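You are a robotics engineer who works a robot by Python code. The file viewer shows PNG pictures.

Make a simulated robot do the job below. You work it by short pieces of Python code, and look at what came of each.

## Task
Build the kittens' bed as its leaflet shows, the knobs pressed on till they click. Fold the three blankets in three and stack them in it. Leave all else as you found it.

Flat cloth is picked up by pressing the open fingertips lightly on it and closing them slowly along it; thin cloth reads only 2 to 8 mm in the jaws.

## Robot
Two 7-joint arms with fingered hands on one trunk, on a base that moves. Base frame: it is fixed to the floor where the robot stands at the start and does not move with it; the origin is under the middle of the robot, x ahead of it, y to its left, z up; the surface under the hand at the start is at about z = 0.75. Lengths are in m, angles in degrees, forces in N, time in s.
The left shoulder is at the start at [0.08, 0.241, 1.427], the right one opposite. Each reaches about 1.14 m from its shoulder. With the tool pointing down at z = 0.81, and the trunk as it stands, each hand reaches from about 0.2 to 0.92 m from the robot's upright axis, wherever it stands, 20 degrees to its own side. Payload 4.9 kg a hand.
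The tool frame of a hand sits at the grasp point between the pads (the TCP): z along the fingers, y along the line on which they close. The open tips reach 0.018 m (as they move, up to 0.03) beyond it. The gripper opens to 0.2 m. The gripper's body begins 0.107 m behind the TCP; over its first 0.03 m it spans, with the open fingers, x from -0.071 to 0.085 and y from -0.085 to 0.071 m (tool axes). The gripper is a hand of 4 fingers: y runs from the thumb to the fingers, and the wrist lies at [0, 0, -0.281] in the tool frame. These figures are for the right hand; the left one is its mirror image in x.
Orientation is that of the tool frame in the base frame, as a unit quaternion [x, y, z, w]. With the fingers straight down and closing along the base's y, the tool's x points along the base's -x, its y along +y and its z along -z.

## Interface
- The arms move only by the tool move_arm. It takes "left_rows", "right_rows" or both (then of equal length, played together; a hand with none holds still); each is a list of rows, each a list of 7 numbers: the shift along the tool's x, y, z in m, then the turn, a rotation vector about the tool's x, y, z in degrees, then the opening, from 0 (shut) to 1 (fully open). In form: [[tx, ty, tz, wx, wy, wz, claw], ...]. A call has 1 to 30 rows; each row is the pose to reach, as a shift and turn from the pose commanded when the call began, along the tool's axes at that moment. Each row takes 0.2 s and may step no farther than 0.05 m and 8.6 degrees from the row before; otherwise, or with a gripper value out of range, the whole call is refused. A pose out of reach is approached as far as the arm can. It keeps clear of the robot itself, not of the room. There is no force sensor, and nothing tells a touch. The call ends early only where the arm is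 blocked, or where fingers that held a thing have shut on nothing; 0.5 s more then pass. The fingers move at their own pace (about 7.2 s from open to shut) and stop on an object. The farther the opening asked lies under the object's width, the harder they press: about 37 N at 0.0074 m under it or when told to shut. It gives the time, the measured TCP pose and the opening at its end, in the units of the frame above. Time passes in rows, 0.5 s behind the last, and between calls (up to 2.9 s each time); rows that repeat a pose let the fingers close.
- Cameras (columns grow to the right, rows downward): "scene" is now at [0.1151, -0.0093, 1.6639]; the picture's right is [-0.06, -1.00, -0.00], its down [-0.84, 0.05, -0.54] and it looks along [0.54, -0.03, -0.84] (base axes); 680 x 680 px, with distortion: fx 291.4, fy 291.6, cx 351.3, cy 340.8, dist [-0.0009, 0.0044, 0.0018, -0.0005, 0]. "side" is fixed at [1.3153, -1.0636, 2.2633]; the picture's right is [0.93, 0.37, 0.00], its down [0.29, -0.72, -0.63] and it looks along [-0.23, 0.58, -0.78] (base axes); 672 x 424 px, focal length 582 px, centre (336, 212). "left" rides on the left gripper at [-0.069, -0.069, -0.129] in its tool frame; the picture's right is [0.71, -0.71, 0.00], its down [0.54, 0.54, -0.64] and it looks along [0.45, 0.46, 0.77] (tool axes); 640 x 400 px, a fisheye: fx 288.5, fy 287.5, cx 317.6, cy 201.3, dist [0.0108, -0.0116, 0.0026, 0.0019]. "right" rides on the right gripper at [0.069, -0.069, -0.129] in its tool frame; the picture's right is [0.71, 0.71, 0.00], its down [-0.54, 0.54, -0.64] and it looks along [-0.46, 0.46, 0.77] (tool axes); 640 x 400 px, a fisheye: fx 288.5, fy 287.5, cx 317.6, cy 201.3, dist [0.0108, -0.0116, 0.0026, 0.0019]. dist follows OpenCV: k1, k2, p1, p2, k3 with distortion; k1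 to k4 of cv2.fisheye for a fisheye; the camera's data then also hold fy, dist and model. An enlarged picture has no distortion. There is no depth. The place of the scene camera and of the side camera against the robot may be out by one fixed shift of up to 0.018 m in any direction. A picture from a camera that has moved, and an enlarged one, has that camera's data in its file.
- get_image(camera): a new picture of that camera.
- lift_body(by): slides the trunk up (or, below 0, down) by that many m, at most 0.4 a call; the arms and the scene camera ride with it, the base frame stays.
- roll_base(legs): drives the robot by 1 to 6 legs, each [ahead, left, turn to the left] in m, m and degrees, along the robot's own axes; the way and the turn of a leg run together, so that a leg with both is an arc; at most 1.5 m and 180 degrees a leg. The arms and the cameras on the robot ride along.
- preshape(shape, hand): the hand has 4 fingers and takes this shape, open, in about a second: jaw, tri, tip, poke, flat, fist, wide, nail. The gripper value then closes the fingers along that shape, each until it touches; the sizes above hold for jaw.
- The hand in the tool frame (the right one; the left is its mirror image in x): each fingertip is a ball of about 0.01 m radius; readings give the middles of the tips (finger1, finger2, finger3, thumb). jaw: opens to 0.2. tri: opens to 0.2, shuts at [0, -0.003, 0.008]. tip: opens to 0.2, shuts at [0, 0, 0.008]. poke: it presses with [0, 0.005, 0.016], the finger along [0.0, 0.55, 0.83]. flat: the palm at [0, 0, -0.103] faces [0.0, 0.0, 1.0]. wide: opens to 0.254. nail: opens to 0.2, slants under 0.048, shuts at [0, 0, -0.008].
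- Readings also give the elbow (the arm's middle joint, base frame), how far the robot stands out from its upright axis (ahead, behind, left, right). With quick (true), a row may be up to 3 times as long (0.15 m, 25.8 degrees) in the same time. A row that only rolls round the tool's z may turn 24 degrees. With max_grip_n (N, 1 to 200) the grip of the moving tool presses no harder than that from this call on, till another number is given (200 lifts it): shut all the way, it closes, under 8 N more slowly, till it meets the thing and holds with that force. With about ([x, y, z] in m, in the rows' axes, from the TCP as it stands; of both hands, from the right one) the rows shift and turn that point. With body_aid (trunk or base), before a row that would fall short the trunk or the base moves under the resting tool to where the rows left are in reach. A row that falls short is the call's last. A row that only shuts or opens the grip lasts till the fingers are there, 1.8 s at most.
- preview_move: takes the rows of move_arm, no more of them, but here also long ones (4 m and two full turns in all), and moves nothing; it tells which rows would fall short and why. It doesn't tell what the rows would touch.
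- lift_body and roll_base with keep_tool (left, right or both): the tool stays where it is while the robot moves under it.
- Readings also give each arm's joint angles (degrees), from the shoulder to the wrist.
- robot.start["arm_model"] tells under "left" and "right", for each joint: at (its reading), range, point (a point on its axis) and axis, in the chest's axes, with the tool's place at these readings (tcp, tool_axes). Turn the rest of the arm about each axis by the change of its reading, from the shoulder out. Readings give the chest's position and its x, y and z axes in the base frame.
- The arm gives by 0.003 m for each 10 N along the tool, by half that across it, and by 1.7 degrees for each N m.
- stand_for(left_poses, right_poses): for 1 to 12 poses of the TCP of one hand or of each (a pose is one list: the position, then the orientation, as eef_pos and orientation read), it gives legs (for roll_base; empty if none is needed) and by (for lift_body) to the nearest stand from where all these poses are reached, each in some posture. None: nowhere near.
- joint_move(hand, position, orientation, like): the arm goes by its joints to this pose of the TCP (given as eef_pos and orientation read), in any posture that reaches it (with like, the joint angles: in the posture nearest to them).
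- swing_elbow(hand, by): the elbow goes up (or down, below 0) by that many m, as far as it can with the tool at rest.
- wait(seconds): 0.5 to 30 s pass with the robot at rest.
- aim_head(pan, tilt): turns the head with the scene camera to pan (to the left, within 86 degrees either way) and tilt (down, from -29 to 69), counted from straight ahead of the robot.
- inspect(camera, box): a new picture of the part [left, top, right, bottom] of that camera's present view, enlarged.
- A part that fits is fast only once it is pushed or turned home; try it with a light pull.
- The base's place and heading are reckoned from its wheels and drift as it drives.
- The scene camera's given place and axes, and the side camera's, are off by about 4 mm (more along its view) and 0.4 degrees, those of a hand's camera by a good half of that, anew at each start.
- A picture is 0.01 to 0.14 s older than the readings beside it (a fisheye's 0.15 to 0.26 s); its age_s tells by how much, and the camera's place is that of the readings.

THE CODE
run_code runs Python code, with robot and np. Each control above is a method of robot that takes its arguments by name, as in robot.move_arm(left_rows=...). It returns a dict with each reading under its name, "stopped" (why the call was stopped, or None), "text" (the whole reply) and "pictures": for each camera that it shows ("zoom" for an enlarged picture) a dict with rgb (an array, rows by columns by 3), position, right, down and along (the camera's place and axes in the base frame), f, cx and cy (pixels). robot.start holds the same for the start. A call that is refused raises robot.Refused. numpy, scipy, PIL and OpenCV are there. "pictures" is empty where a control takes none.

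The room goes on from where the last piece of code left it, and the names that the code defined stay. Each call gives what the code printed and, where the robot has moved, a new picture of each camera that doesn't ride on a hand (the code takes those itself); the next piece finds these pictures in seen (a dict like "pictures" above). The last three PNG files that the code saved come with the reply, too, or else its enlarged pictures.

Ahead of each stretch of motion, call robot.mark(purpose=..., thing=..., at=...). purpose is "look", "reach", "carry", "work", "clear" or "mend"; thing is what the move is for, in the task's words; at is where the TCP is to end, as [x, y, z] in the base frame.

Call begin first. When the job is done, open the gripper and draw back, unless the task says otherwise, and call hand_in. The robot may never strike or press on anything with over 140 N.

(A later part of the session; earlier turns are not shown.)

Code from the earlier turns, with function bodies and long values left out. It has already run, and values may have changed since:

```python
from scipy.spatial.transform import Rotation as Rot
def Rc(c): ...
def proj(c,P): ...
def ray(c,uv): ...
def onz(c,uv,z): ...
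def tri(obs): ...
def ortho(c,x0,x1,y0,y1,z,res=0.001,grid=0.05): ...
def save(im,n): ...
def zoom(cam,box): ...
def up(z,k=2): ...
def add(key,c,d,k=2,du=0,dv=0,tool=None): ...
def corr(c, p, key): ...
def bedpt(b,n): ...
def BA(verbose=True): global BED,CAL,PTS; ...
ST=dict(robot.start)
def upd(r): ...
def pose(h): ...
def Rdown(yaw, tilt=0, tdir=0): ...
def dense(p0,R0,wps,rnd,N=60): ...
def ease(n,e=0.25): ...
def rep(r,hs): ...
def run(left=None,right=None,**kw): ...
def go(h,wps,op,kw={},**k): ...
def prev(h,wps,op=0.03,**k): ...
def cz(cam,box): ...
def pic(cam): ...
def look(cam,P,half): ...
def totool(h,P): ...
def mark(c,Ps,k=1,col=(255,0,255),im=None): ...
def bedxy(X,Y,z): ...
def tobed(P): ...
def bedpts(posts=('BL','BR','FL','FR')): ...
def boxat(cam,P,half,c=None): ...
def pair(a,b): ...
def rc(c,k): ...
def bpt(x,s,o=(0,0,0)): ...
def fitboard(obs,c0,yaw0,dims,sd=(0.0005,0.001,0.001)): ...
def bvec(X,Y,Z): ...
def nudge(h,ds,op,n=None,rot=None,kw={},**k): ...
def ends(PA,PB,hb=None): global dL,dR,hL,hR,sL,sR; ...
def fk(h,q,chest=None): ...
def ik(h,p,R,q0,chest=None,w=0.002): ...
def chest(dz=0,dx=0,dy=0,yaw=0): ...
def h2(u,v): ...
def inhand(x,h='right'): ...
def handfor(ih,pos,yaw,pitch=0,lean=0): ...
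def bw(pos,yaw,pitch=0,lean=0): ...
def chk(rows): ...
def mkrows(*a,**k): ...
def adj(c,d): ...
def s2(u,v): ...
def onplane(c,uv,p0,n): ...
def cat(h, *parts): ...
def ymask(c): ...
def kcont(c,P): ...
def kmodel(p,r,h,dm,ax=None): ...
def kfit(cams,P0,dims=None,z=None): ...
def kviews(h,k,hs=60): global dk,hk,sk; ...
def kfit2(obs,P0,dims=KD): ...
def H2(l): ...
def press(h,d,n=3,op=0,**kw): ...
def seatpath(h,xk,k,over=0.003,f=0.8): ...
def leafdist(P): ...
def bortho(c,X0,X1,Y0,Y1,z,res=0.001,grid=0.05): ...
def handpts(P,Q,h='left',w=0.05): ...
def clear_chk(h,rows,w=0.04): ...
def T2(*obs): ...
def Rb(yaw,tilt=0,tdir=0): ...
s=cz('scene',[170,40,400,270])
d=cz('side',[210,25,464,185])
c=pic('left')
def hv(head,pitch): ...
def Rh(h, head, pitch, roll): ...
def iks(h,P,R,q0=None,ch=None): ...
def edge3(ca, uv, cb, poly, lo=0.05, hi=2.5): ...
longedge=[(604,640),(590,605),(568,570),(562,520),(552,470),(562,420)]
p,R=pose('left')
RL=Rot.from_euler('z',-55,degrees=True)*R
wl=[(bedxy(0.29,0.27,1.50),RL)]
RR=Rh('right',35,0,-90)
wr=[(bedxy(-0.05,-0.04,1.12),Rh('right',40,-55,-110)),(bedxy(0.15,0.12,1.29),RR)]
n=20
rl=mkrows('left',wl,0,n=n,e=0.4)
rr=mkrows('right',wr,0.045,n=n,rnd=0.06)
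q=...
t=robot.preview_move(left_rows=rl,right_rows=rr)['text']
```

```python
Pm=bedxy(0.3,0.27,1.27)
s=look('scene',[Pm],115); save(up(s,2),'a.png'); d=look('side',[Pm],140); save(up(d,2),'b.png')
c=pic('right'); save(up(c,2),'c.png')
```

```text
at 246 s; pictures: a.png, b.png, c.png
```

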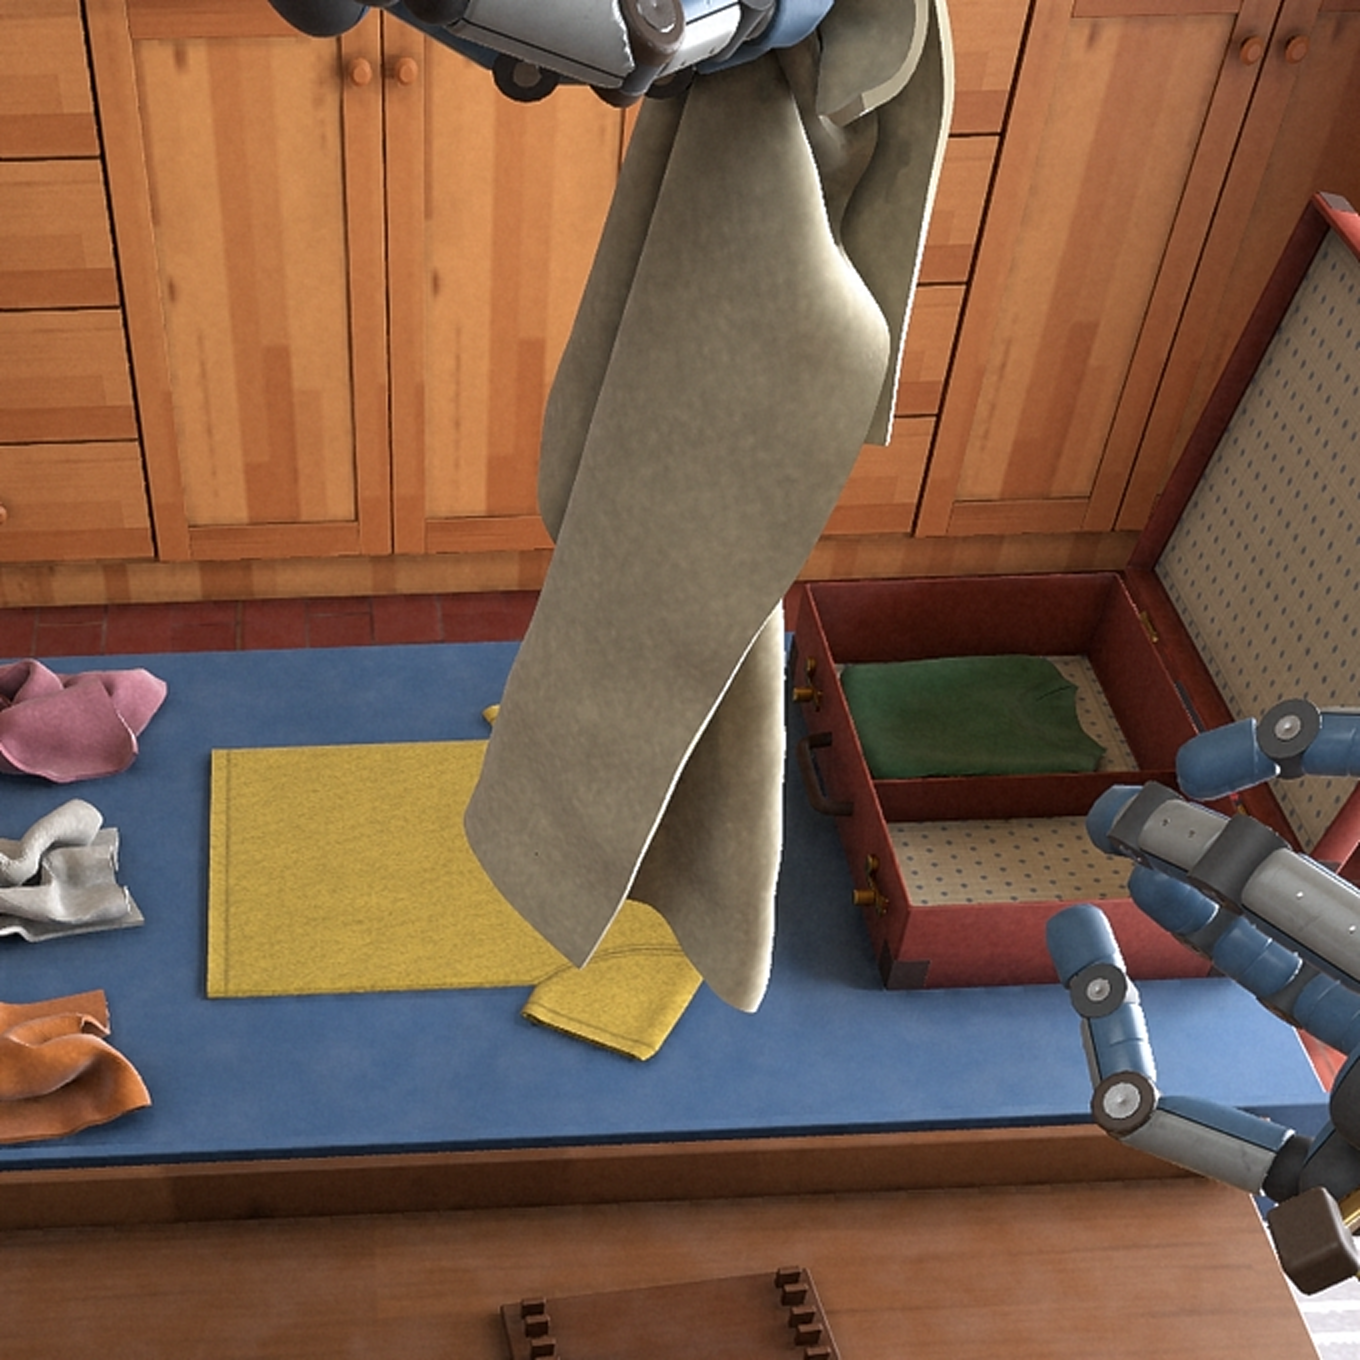

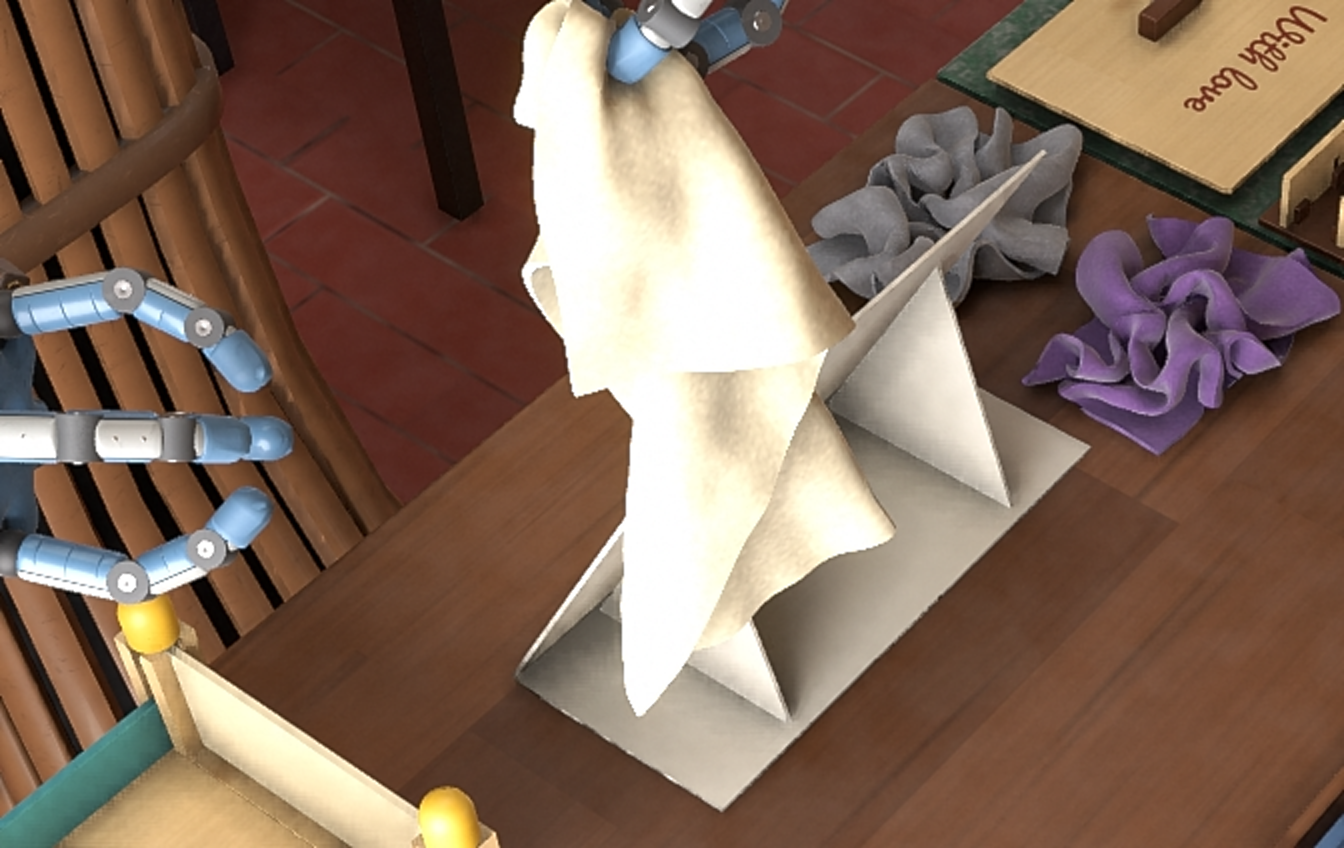

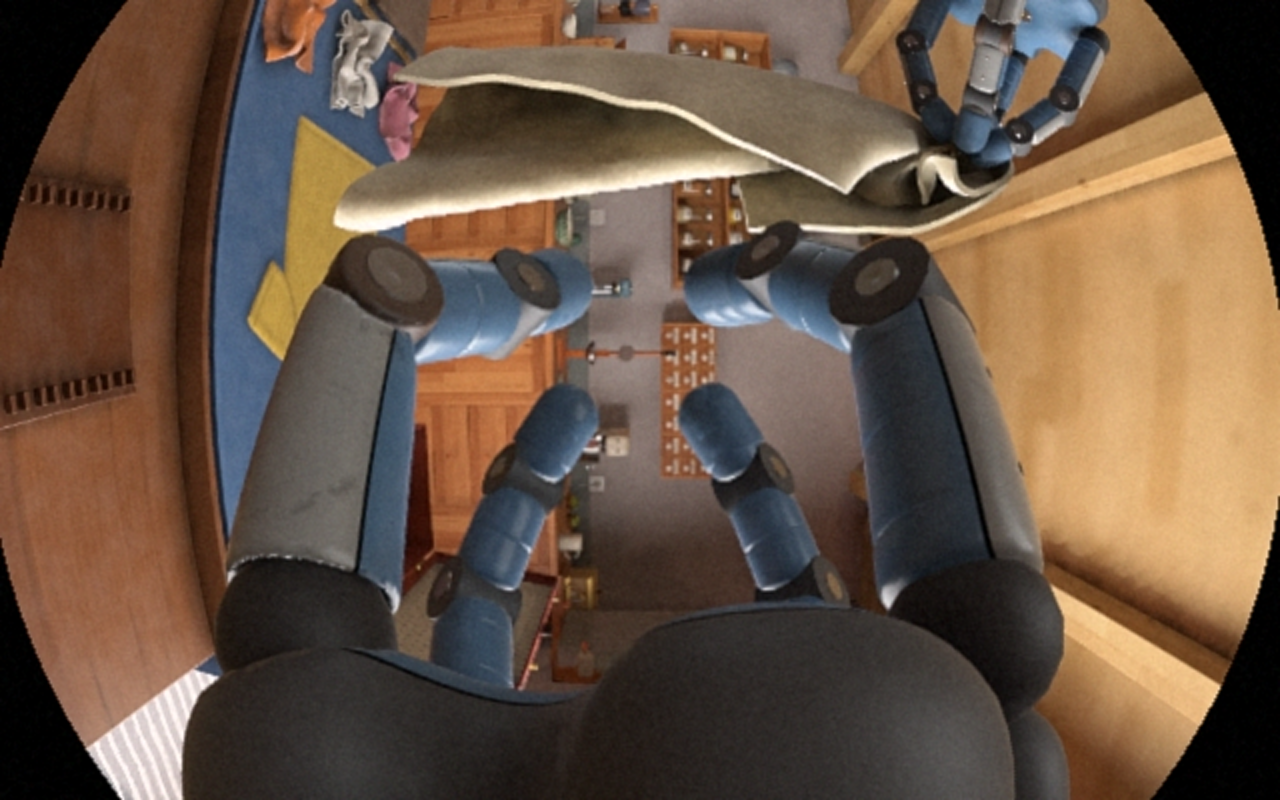

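```python
C2=T2((s,(887,443)),(d,(574,396)),(c,(750,231)))
print('long edge')
for uv in [(745,205),(739,182)]: edge3(c,uv,d,[(574,396),(610,388),(660,374),(750,371),(825,352)],0.2,0.6)
print('short edge')
for uv in [(790,228),(850,231),(910,232),(970,208)]: edge3(c,uv,s,[(887,443),(900,350),(925,230),(948,120),(948,40)],0.2,0.6)
print('body')
for uv in [(600,192),(680,178),(760,172)]: edge3(c,uv,d,[(625,650),(622,550),(632,420),(610,390),(590,300)],0.2,0.6)
T2((s,(888,335)),(d,(526,272)),(c,(848,192)))
T2((s,(583,967)),(c,(398,76)));T2((s,(752,1010)),(d,(641,714)),(c,(337,220)))
```

```text
[[0.3126 0.2019 1.353 ]] [array([ 1., -3.]), array([-1., -4.]), array([-4.,  1.])]
long edge
[0.334 0.224 1.357] 0.4
[0.359 0.247 1.358] 0.2
short edge
[0.309 0.205 1.378] 0.4
[0.309 0.205 1.416] 0.5
[0.305 0.207 1.454] 0.7
[0.275 0.218 1.481] 6.5
body
[0.311 0.224 1.269] 1.0
[0.31  0.233 1.314] 0.3
[0.297 0.234 1.359] 0.6
[[0.2786 0.2182 1.4011]] [array([4., 3.]), array([  2., -10.]), array([-5.,  3.])]
[[0.2866 0.302  1.1446]] [array([ 2., -7.]), array([-5., -2.])]
[[0.3034 0.2148 1.1017]] [array([-0., -8.]), array([ 0., -4.]), array([-7.,  2.])]
at 246 s; pictures: none, as the robot has not moved
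```

```python
nn=hv(135,0); tgt=C2+0.021*hv(45,0)+[0,0,0.021]-0.003*nn
RG=Rh('right',55,8,-90); a=RG.apply([0,0,1]); TG=tgt-0.008*a
wr=[(TG-0.11*hv(48,8),RG),(TG-0.04*hv(46,8),RG)]
rr=mkrows('right',wr,0.04,n=9,rnd=0.03);chk(rr)
t=robot.preview_move(right_rows=rr)['text'];print(t[:100])
robot.mark(purpose='reach',thing='cream blanket corner',at=[float(x) for x in TG])
r=run(right=rr)
s=look('scene',[C2],50); save(up(s,2),'a.png'); d=look('side',[C2],60); save(up(d,2),'b.png')
c=pic('right'); save(up(c,2),'c.png')
```

```text
step 0.028 5.0
every row is in reach
right fingertips at the last pose, as now bent (base frame): [[0.742, -0.299, 
t 248.4 stopped None
right [ 0.7525 -0.319   1.367 ] yaw -147.97 z [0.763 0.633 0.134] w 0.0392 J [73.8, 59.5, -78.6, 106.0, 137.9, -31.1, -23.8] el [0.133, -0.522, 1.226]
at 248 s; pictures: scene, side, a.png, b.png, c.png
```

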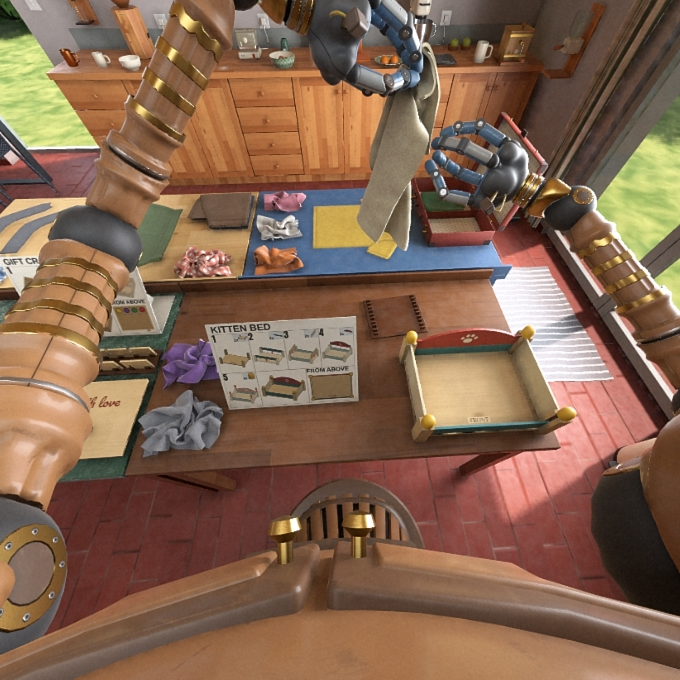

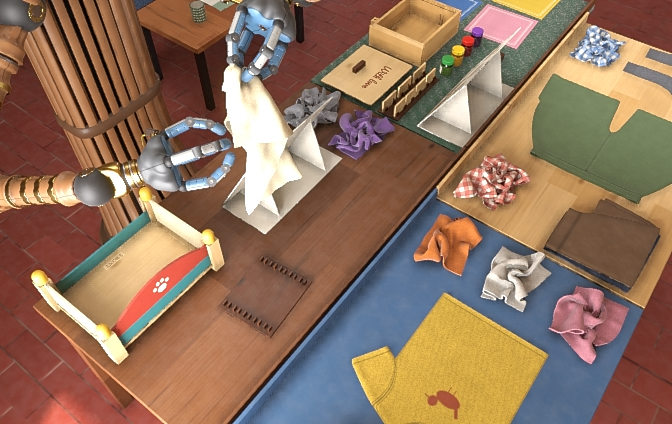

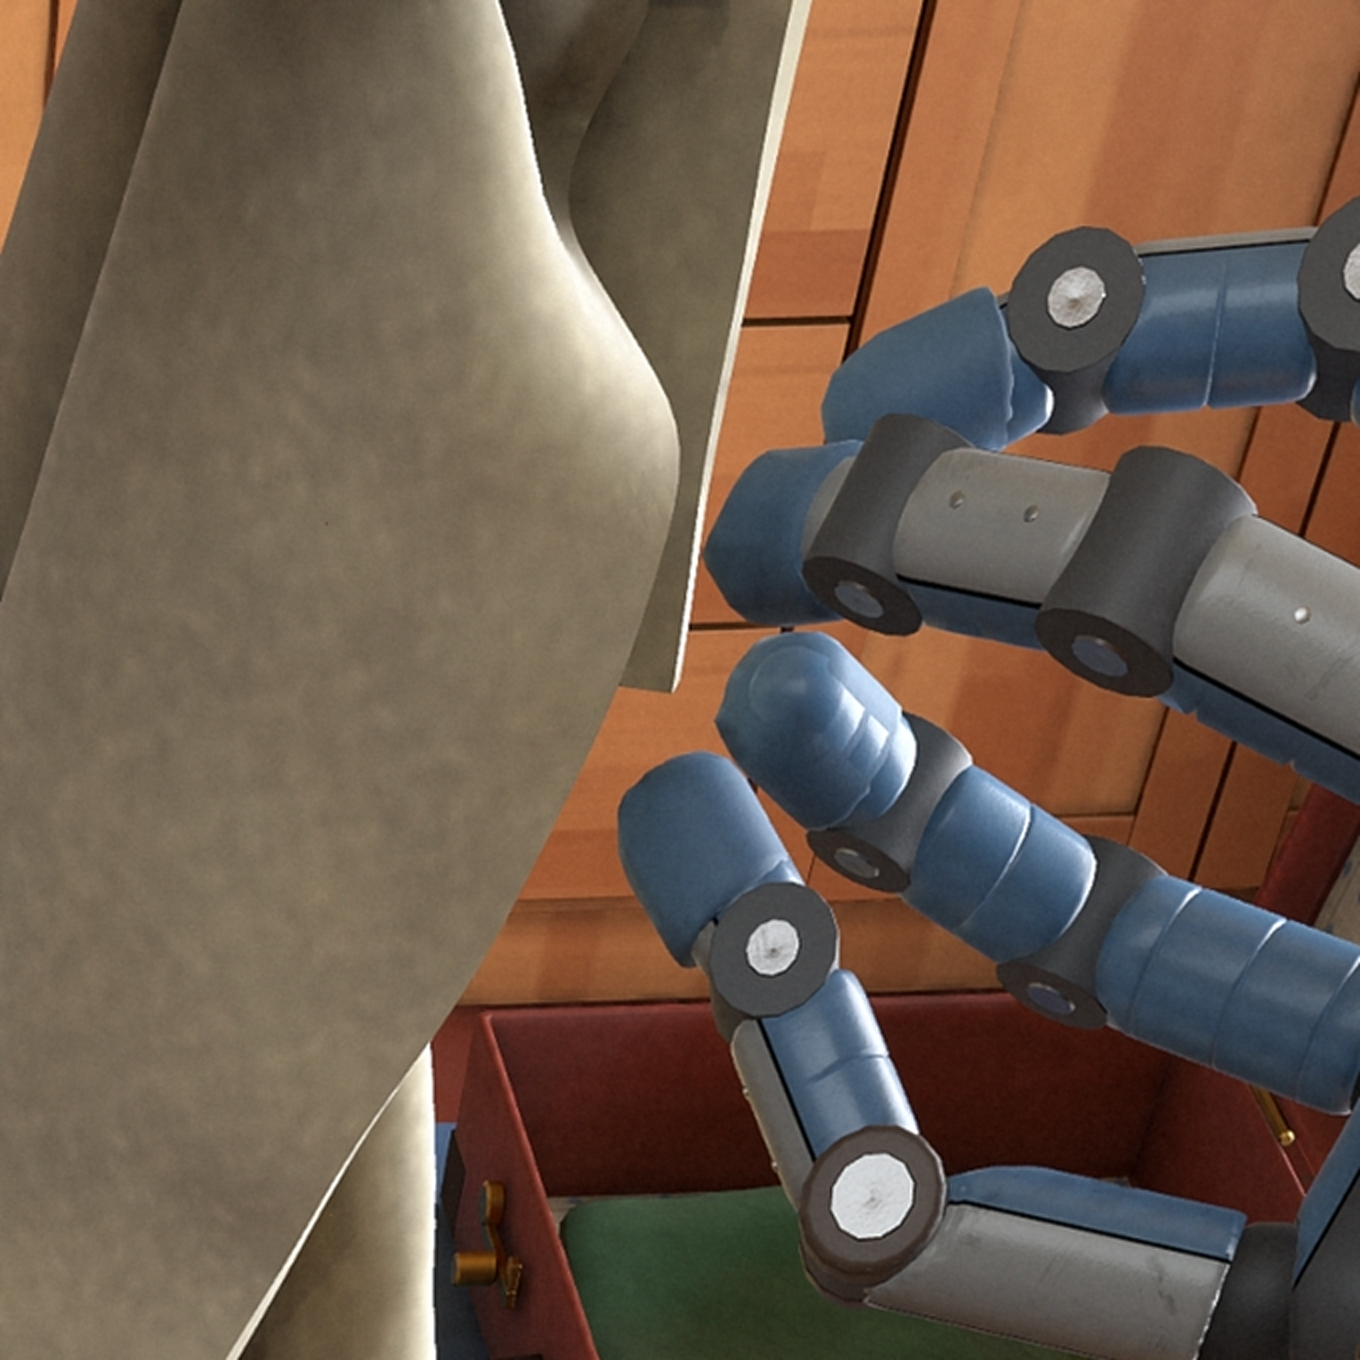

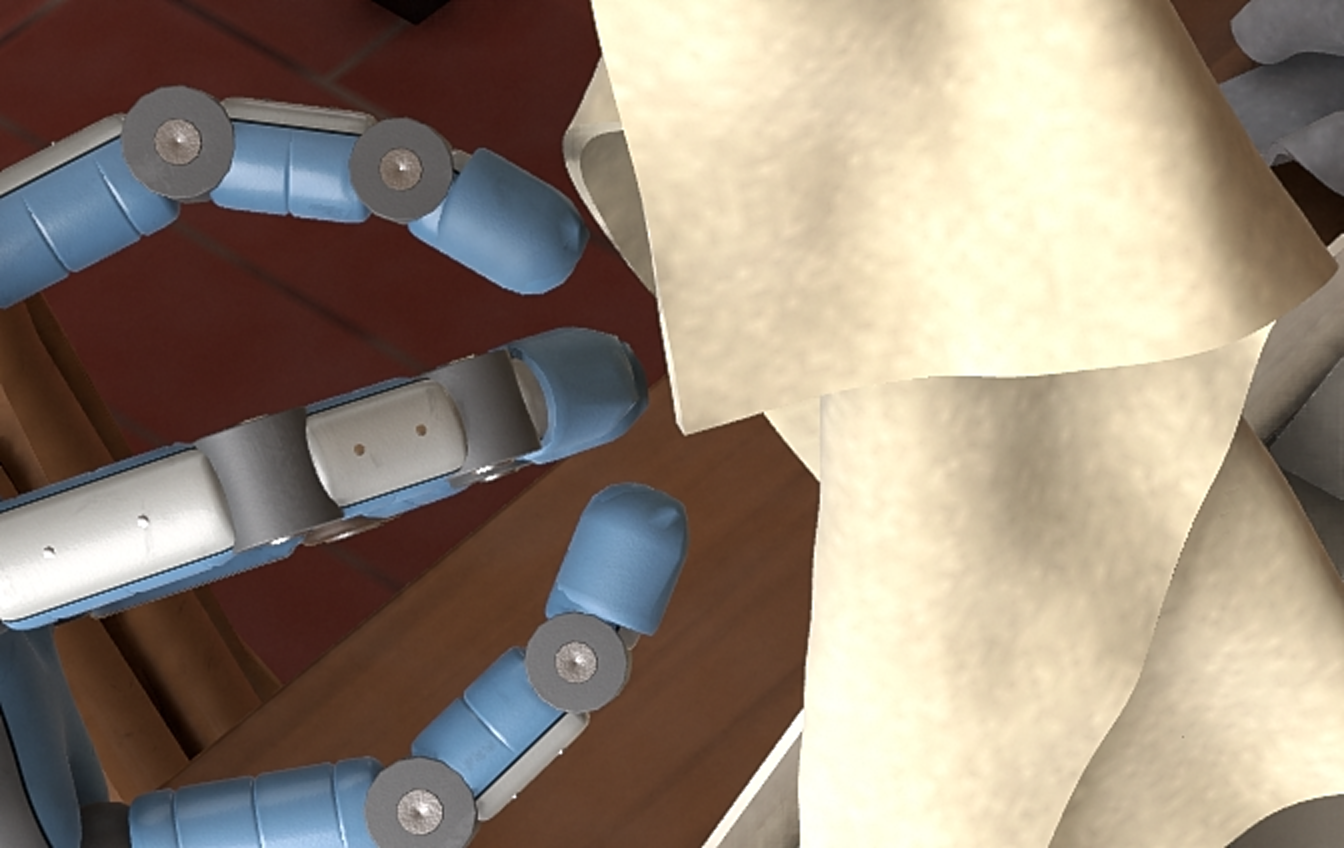

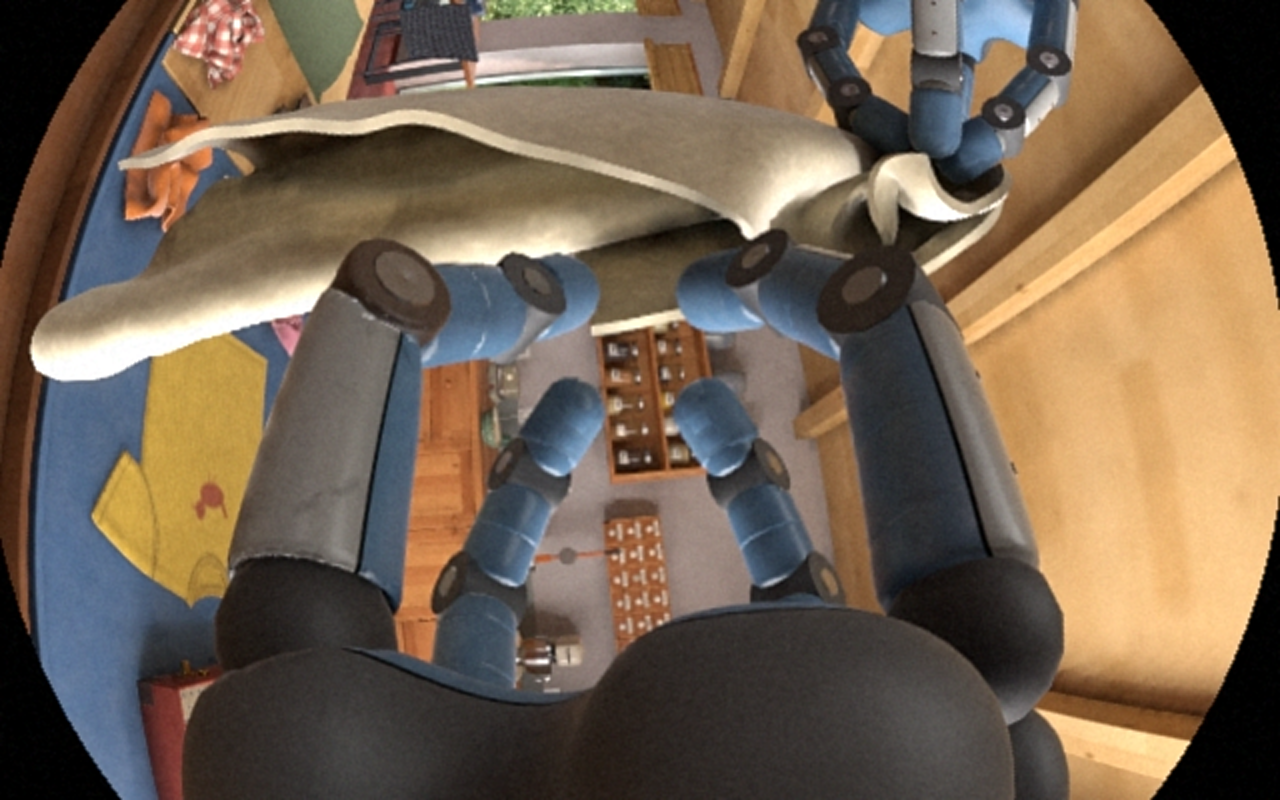

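```python
C2=T2((s,(676,690)),(d,(682,434)),(c,(593,331)))
tgt=C2+0.022*hv(45,0)+[0,0,0.021]-0.002*nn; TG=tgt-0.008*a; print(TG-pose('right')[0])
go('right',[(TG,RG)],0.04,n=5)
c0=pic('right'); save(up(c0,2),'a.png')
r=run(right=[[0,0,0,0,0,0,0]],max_grip_n=20); print(np.round(ST['right_fingertips'],4))
d=look('side',[C2],60); save(up(d,2),'b.png')
c=boxat('right',[tgt],70); save(c['rgb'],'c.png')
```

```text
[[0.313  0.2019 1.3533]] [array([ -3., -12.]), array([ -4., -13.]), array([-10.,   5.])]
[0.03520302 0.02141092 0.00618662]
t 249.8 stopped None
right [ 0.7877 -0.2981  1.3732] yaw -147.97 z [0.763 0.633 0.134] w 0.0392 J [68.5, 60.4, -77.5, 103.6, 136.7, -28.3, -23.0] el [0.169, -0.52, 1.234]
t 252.7 stopped None
right [ 0.7879 -0.2985  1.3728] yaw -147.97 z [0.763 0.633 0.134] w 0.0 J [68.4, 60.4, -77.5, 103.5, 136.7, -28.4, -23.0] el [0.169, -0.52, 1.234]
[[ 0.0123 -0.0035  0.0129]
 [-0.0025  0.0099  0.0106]
 [-0.0132  0.0023  0.0102]
 [-0.0001 -0.0107  0.009 ]]
at 254 s; pictures: scene, side, a.png, b.png, c.png
```

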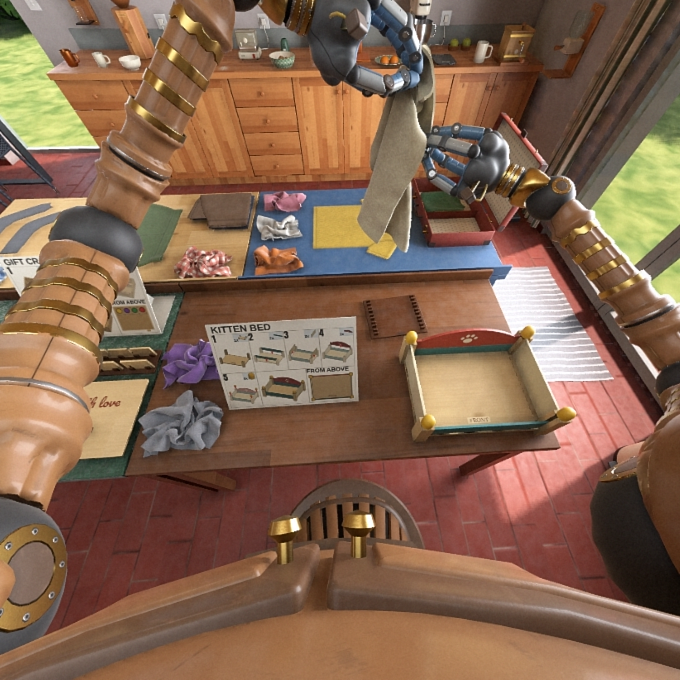

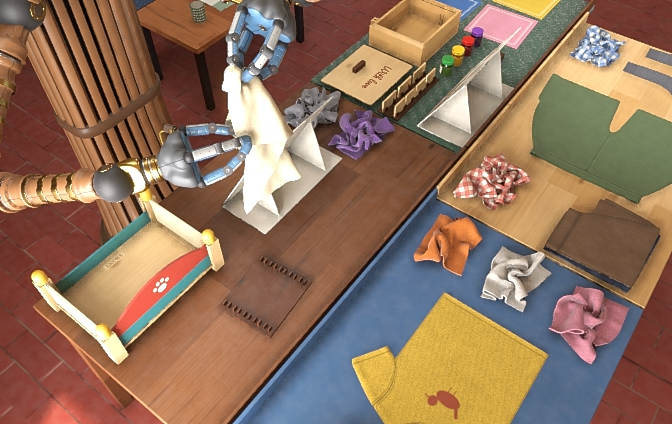

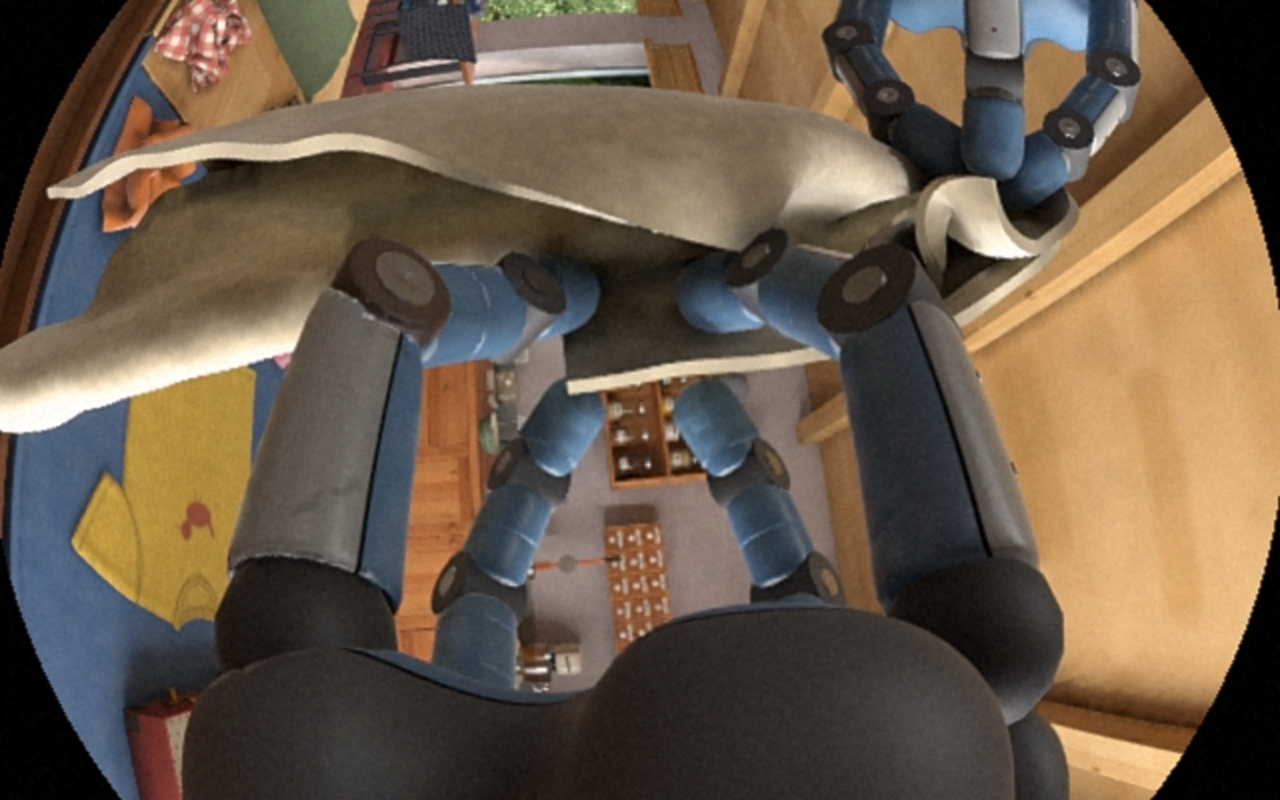

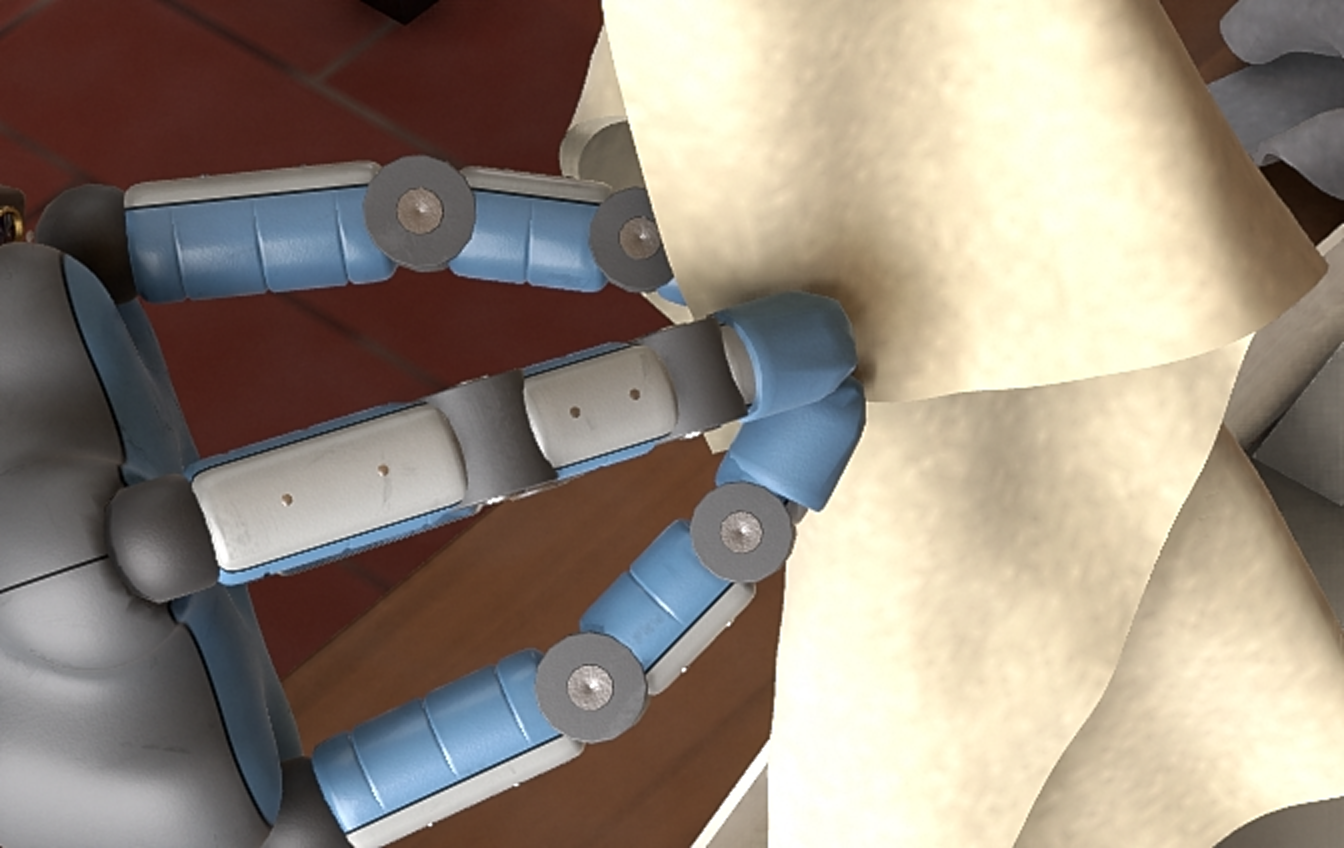

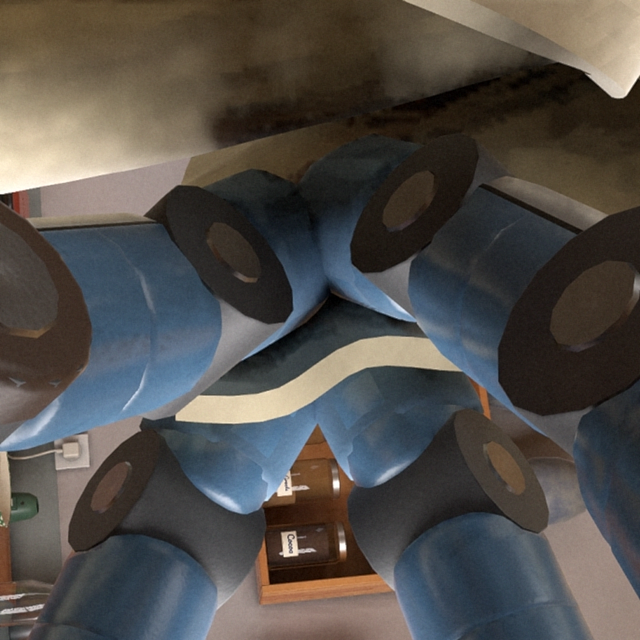

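```python
def hdist(rl,rr,w=0.02):
    (pl,Rl),(pr,Rr)=pose('left'),pose('right');L=[]
    for a_,b_ in zip(rl,rr):
        A=handpts(pl+Rl.apply(a_[:3]),Rl*Rot.from_rotvec(a_[3:6],degrees=True),'left',w);B=handpts(pr+Rr.apply(b_[:3]),Rr*Rot.from_rotvec(b_[3:6],degrees=True),'right',w)
        L.append((np.linalg.norm(A[:,None]-B[None],axis=2).min(),np.linalg.norm(pl+Rl.apply(a_[:3])-pr-Rr.apply(b_[:3]))))
    L=np.array(L);print('hands gap',L[:,0].min().round(3),'tcp dist',L[:,1].min().round(3),L[:,1].max().round(3),L[-1,1].round(3))
RRh=Rh('right',30,-50,180); RLg=Rh('left',-65,-10,90)
wr=[(bedxy(0.31,0.15,1.44),RRh)]; wl=[(bedxy(0.265,0.268,1.385),RLg)]
n=16
rr=mkrows('right',wr,0,n=n); rl=mkrows('left',wl,0,n=n); chk(rr);chk(rl);hdist(rl,rr)
n2=9; wl2=[(bedxy(0.20,0.36,1.30),Rh('left',-60,0,90))]
rl2=mkrows('left',wl2,0.04,n=n2,start=wl[-1])
RLs=cat('left',(rl,None),([[0,0,0,0,0,0,0.2]],wl[-1]),(rl2,wl[-1])); RRs=rr+[rr[-1]]*(n2+1)
iks('right',*wr[0]);iks('left',*wl2[0])
t=robot.preview_move(left_rows=RLs,right_rows=RRs)['text'];print(t[:200])
```

```text
step 0.008 8.1
step 0.01 1.8
hands gap 0.053 tcp dist 0.105 0.144 0.138
[ 66. 112. -81. 104. 105. -53. -33.] 0.0 el [-0.19 -0.18  1.62] wr [0.15 0.06 1.66]
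[ 40.  22. -56. 124.  63. -50.  19.] 0.0 el [-0.23  0.76  1.04] wr [0.06 0.6  1.3 ]
every row is in reach
left fingertips at the last pose, as now bent (base frame): [[0.705, -0.127, 1.308], [0.726, -0.121, 1.309], [0.718, -0.12, 1.287], [0.704, -0.128, 1.294]]
right fingertips at th
at 254 s; pictures: scene, side
```

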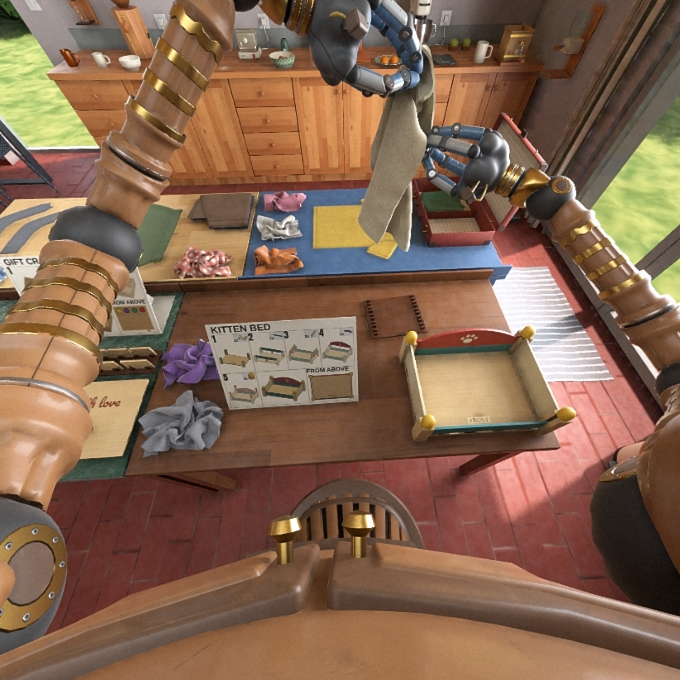

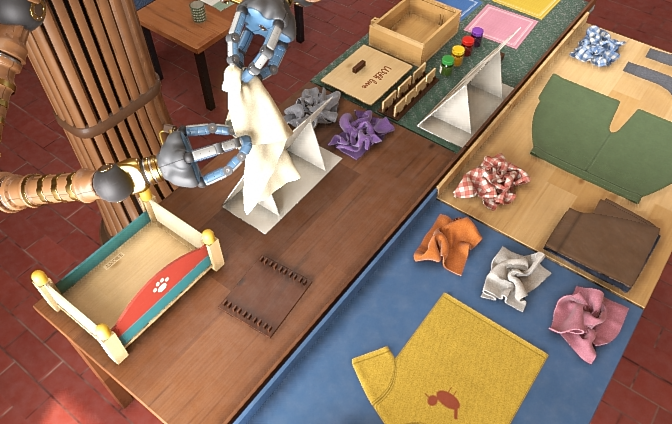

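```python
robot.mark(purpose='work',thing='cream blanket',at=[float(x) for x in wr[-1][0]])
r=run(left=rl,right=rr)
c=boxat('right',[pose('right')[0]],80); save(c['rgb'],'c.png'); print(np.round(ST['right_fingertips'],4))
d=look('side',[bedxy(0.29,0.2,1.3)],140); save(up(d,2),'b.png')
```

```text
t 258.0 stopped None
left [ 0.7455 -0.2248  1.3856] yaw -90.21 z [ 0.168 -0.97  -0.176] w 0.0067 J [27.5, 54.1, -58.2, 111.2, 63.0, -47.6, 42.6] el [0.588, 0.376, 1.202]
right [ 0.7569 -0.3511  1.4402] yaw -22.93 z [ 0.626  0.167 -0.762] w 0.0 J [65.6, 108.3, -77.8, 104.6, 101.5, -57.0, -30.3] el [0.192, -0.544, 1.595]
[[ 0.0126 -0.0028  0.012 ]
 [-0.0025  0.0099  0.0106]
 [-0.0132  0.0023  0.0102]
 [-0.0001 -0.0107  0.009 ]]
at 259 s; pictures: scene, side, c.png, b.png
```

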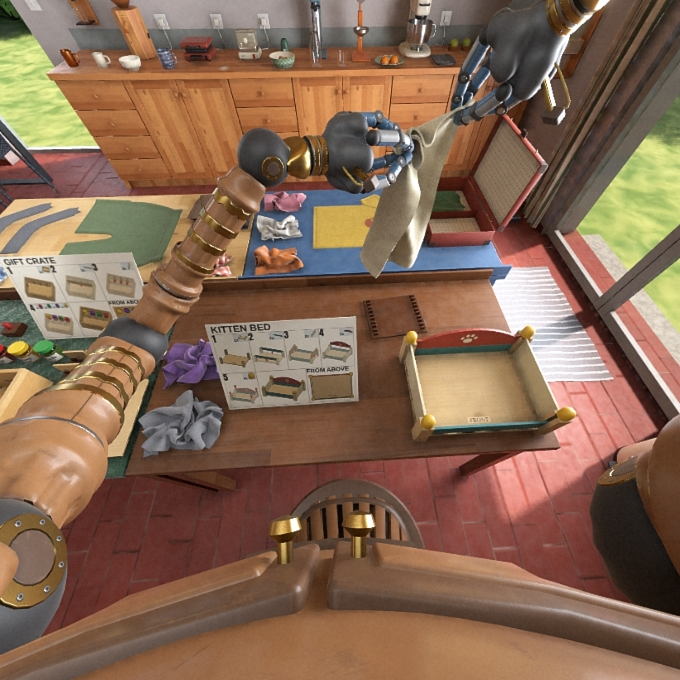

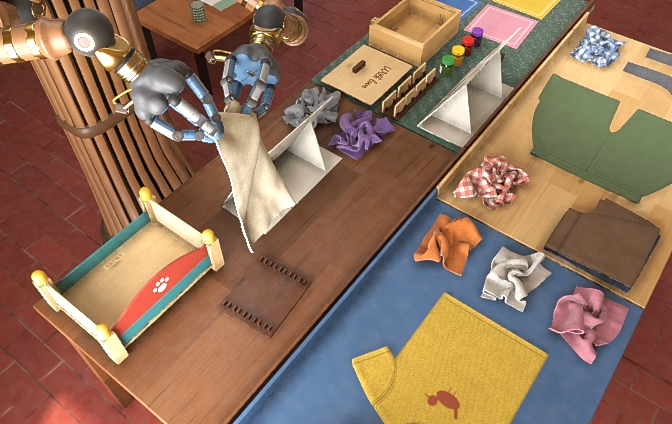

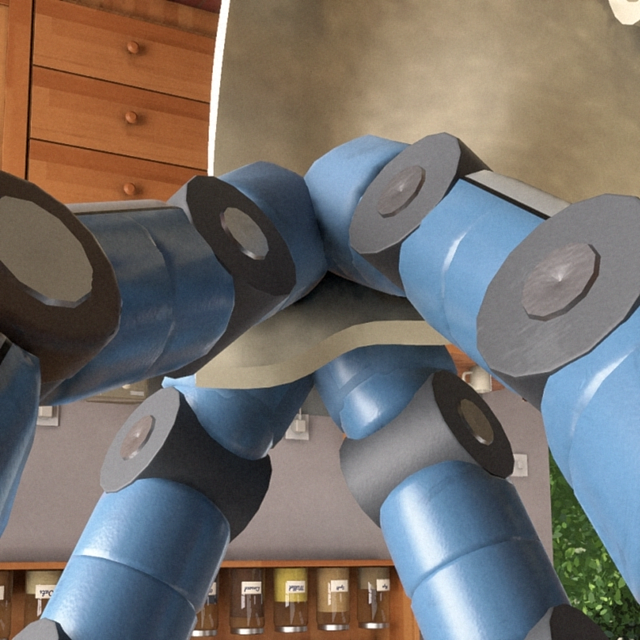

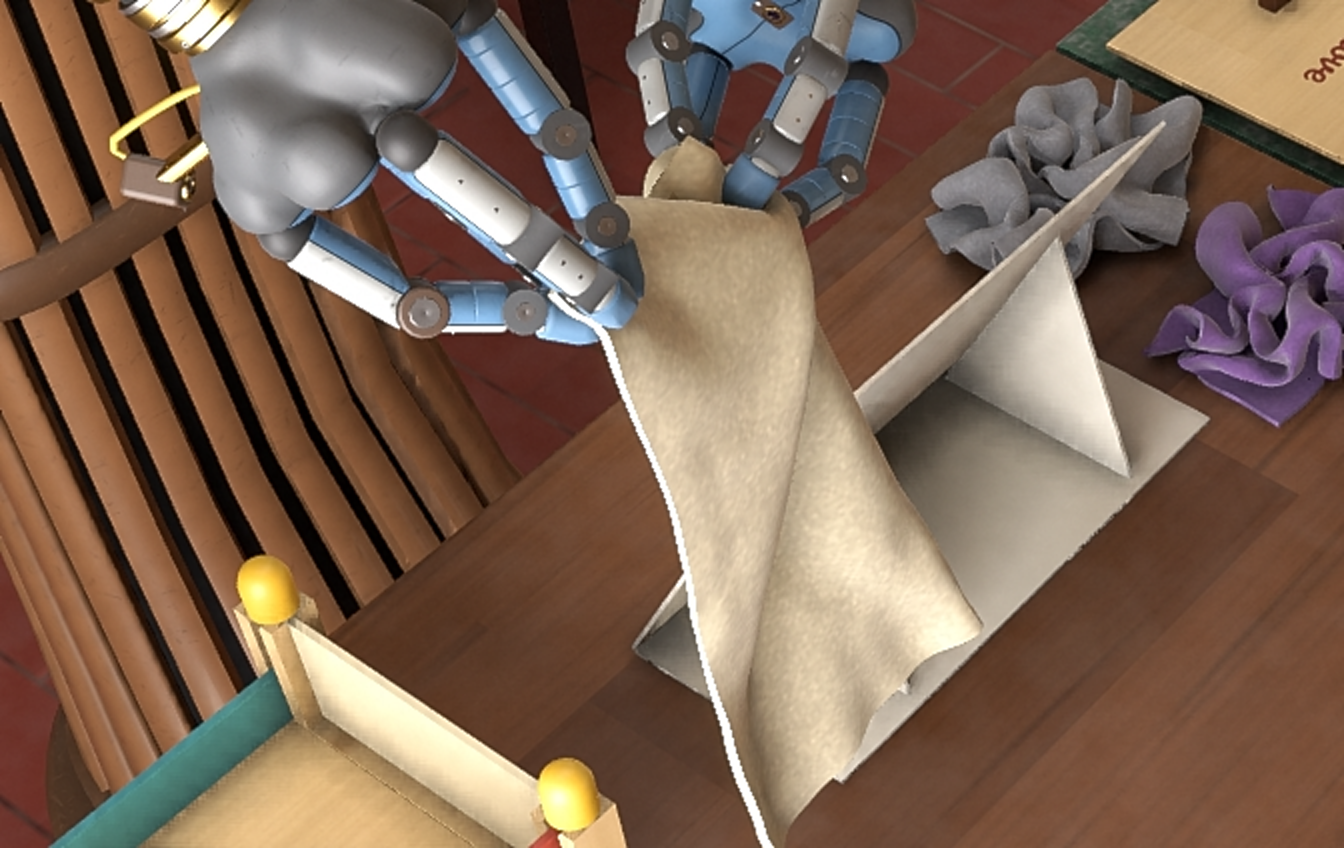

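```python
robot.mark(purpose='clear',thing='cream blanket',at=[float(x) for x in wl2[-1][0]])
r=run(left=[[0,0,0,0,0,0,0.2]]+mkrows('left',wl2,0.04,n=8))
```

```text
t 262.0 stopped None
left [ 0.7066 -0.1199  1.2992] yaw -75.65 z [ 0.252 -0.968 -0.004] w 0.0403 J [49.8, 30.8, -70.4, 124.4, 62.9, -41.6, 25.8] el [0.434, 0.435, 1.069]
at 262 s; pictures: scene, side
```

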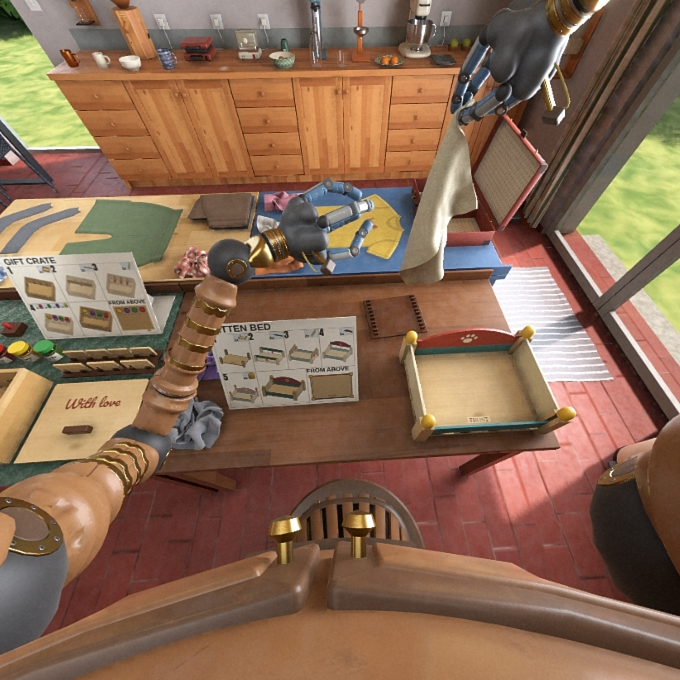

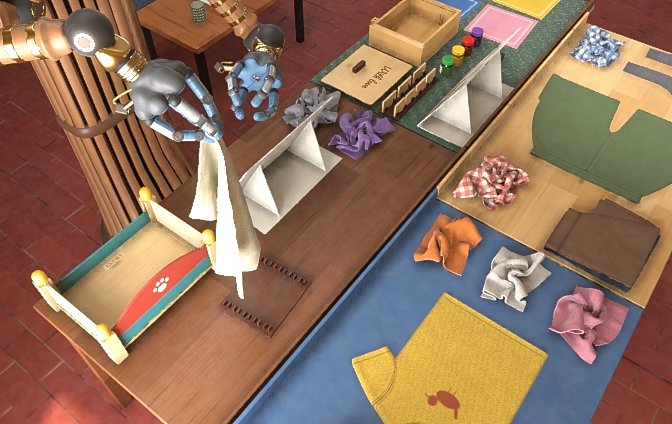

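```python
Pm=bedxy(0.31,0.17,1.22)
s=look('scene',[Pm],100); save(up(s,2),'a.png'); d=look('side',[Pm],140); save(up(d,2),'b.png')
c=pic('left'); save(up(c,2),'c.png')
```

```text
at 266 s; pictures: a.png, b.png, c.png
```

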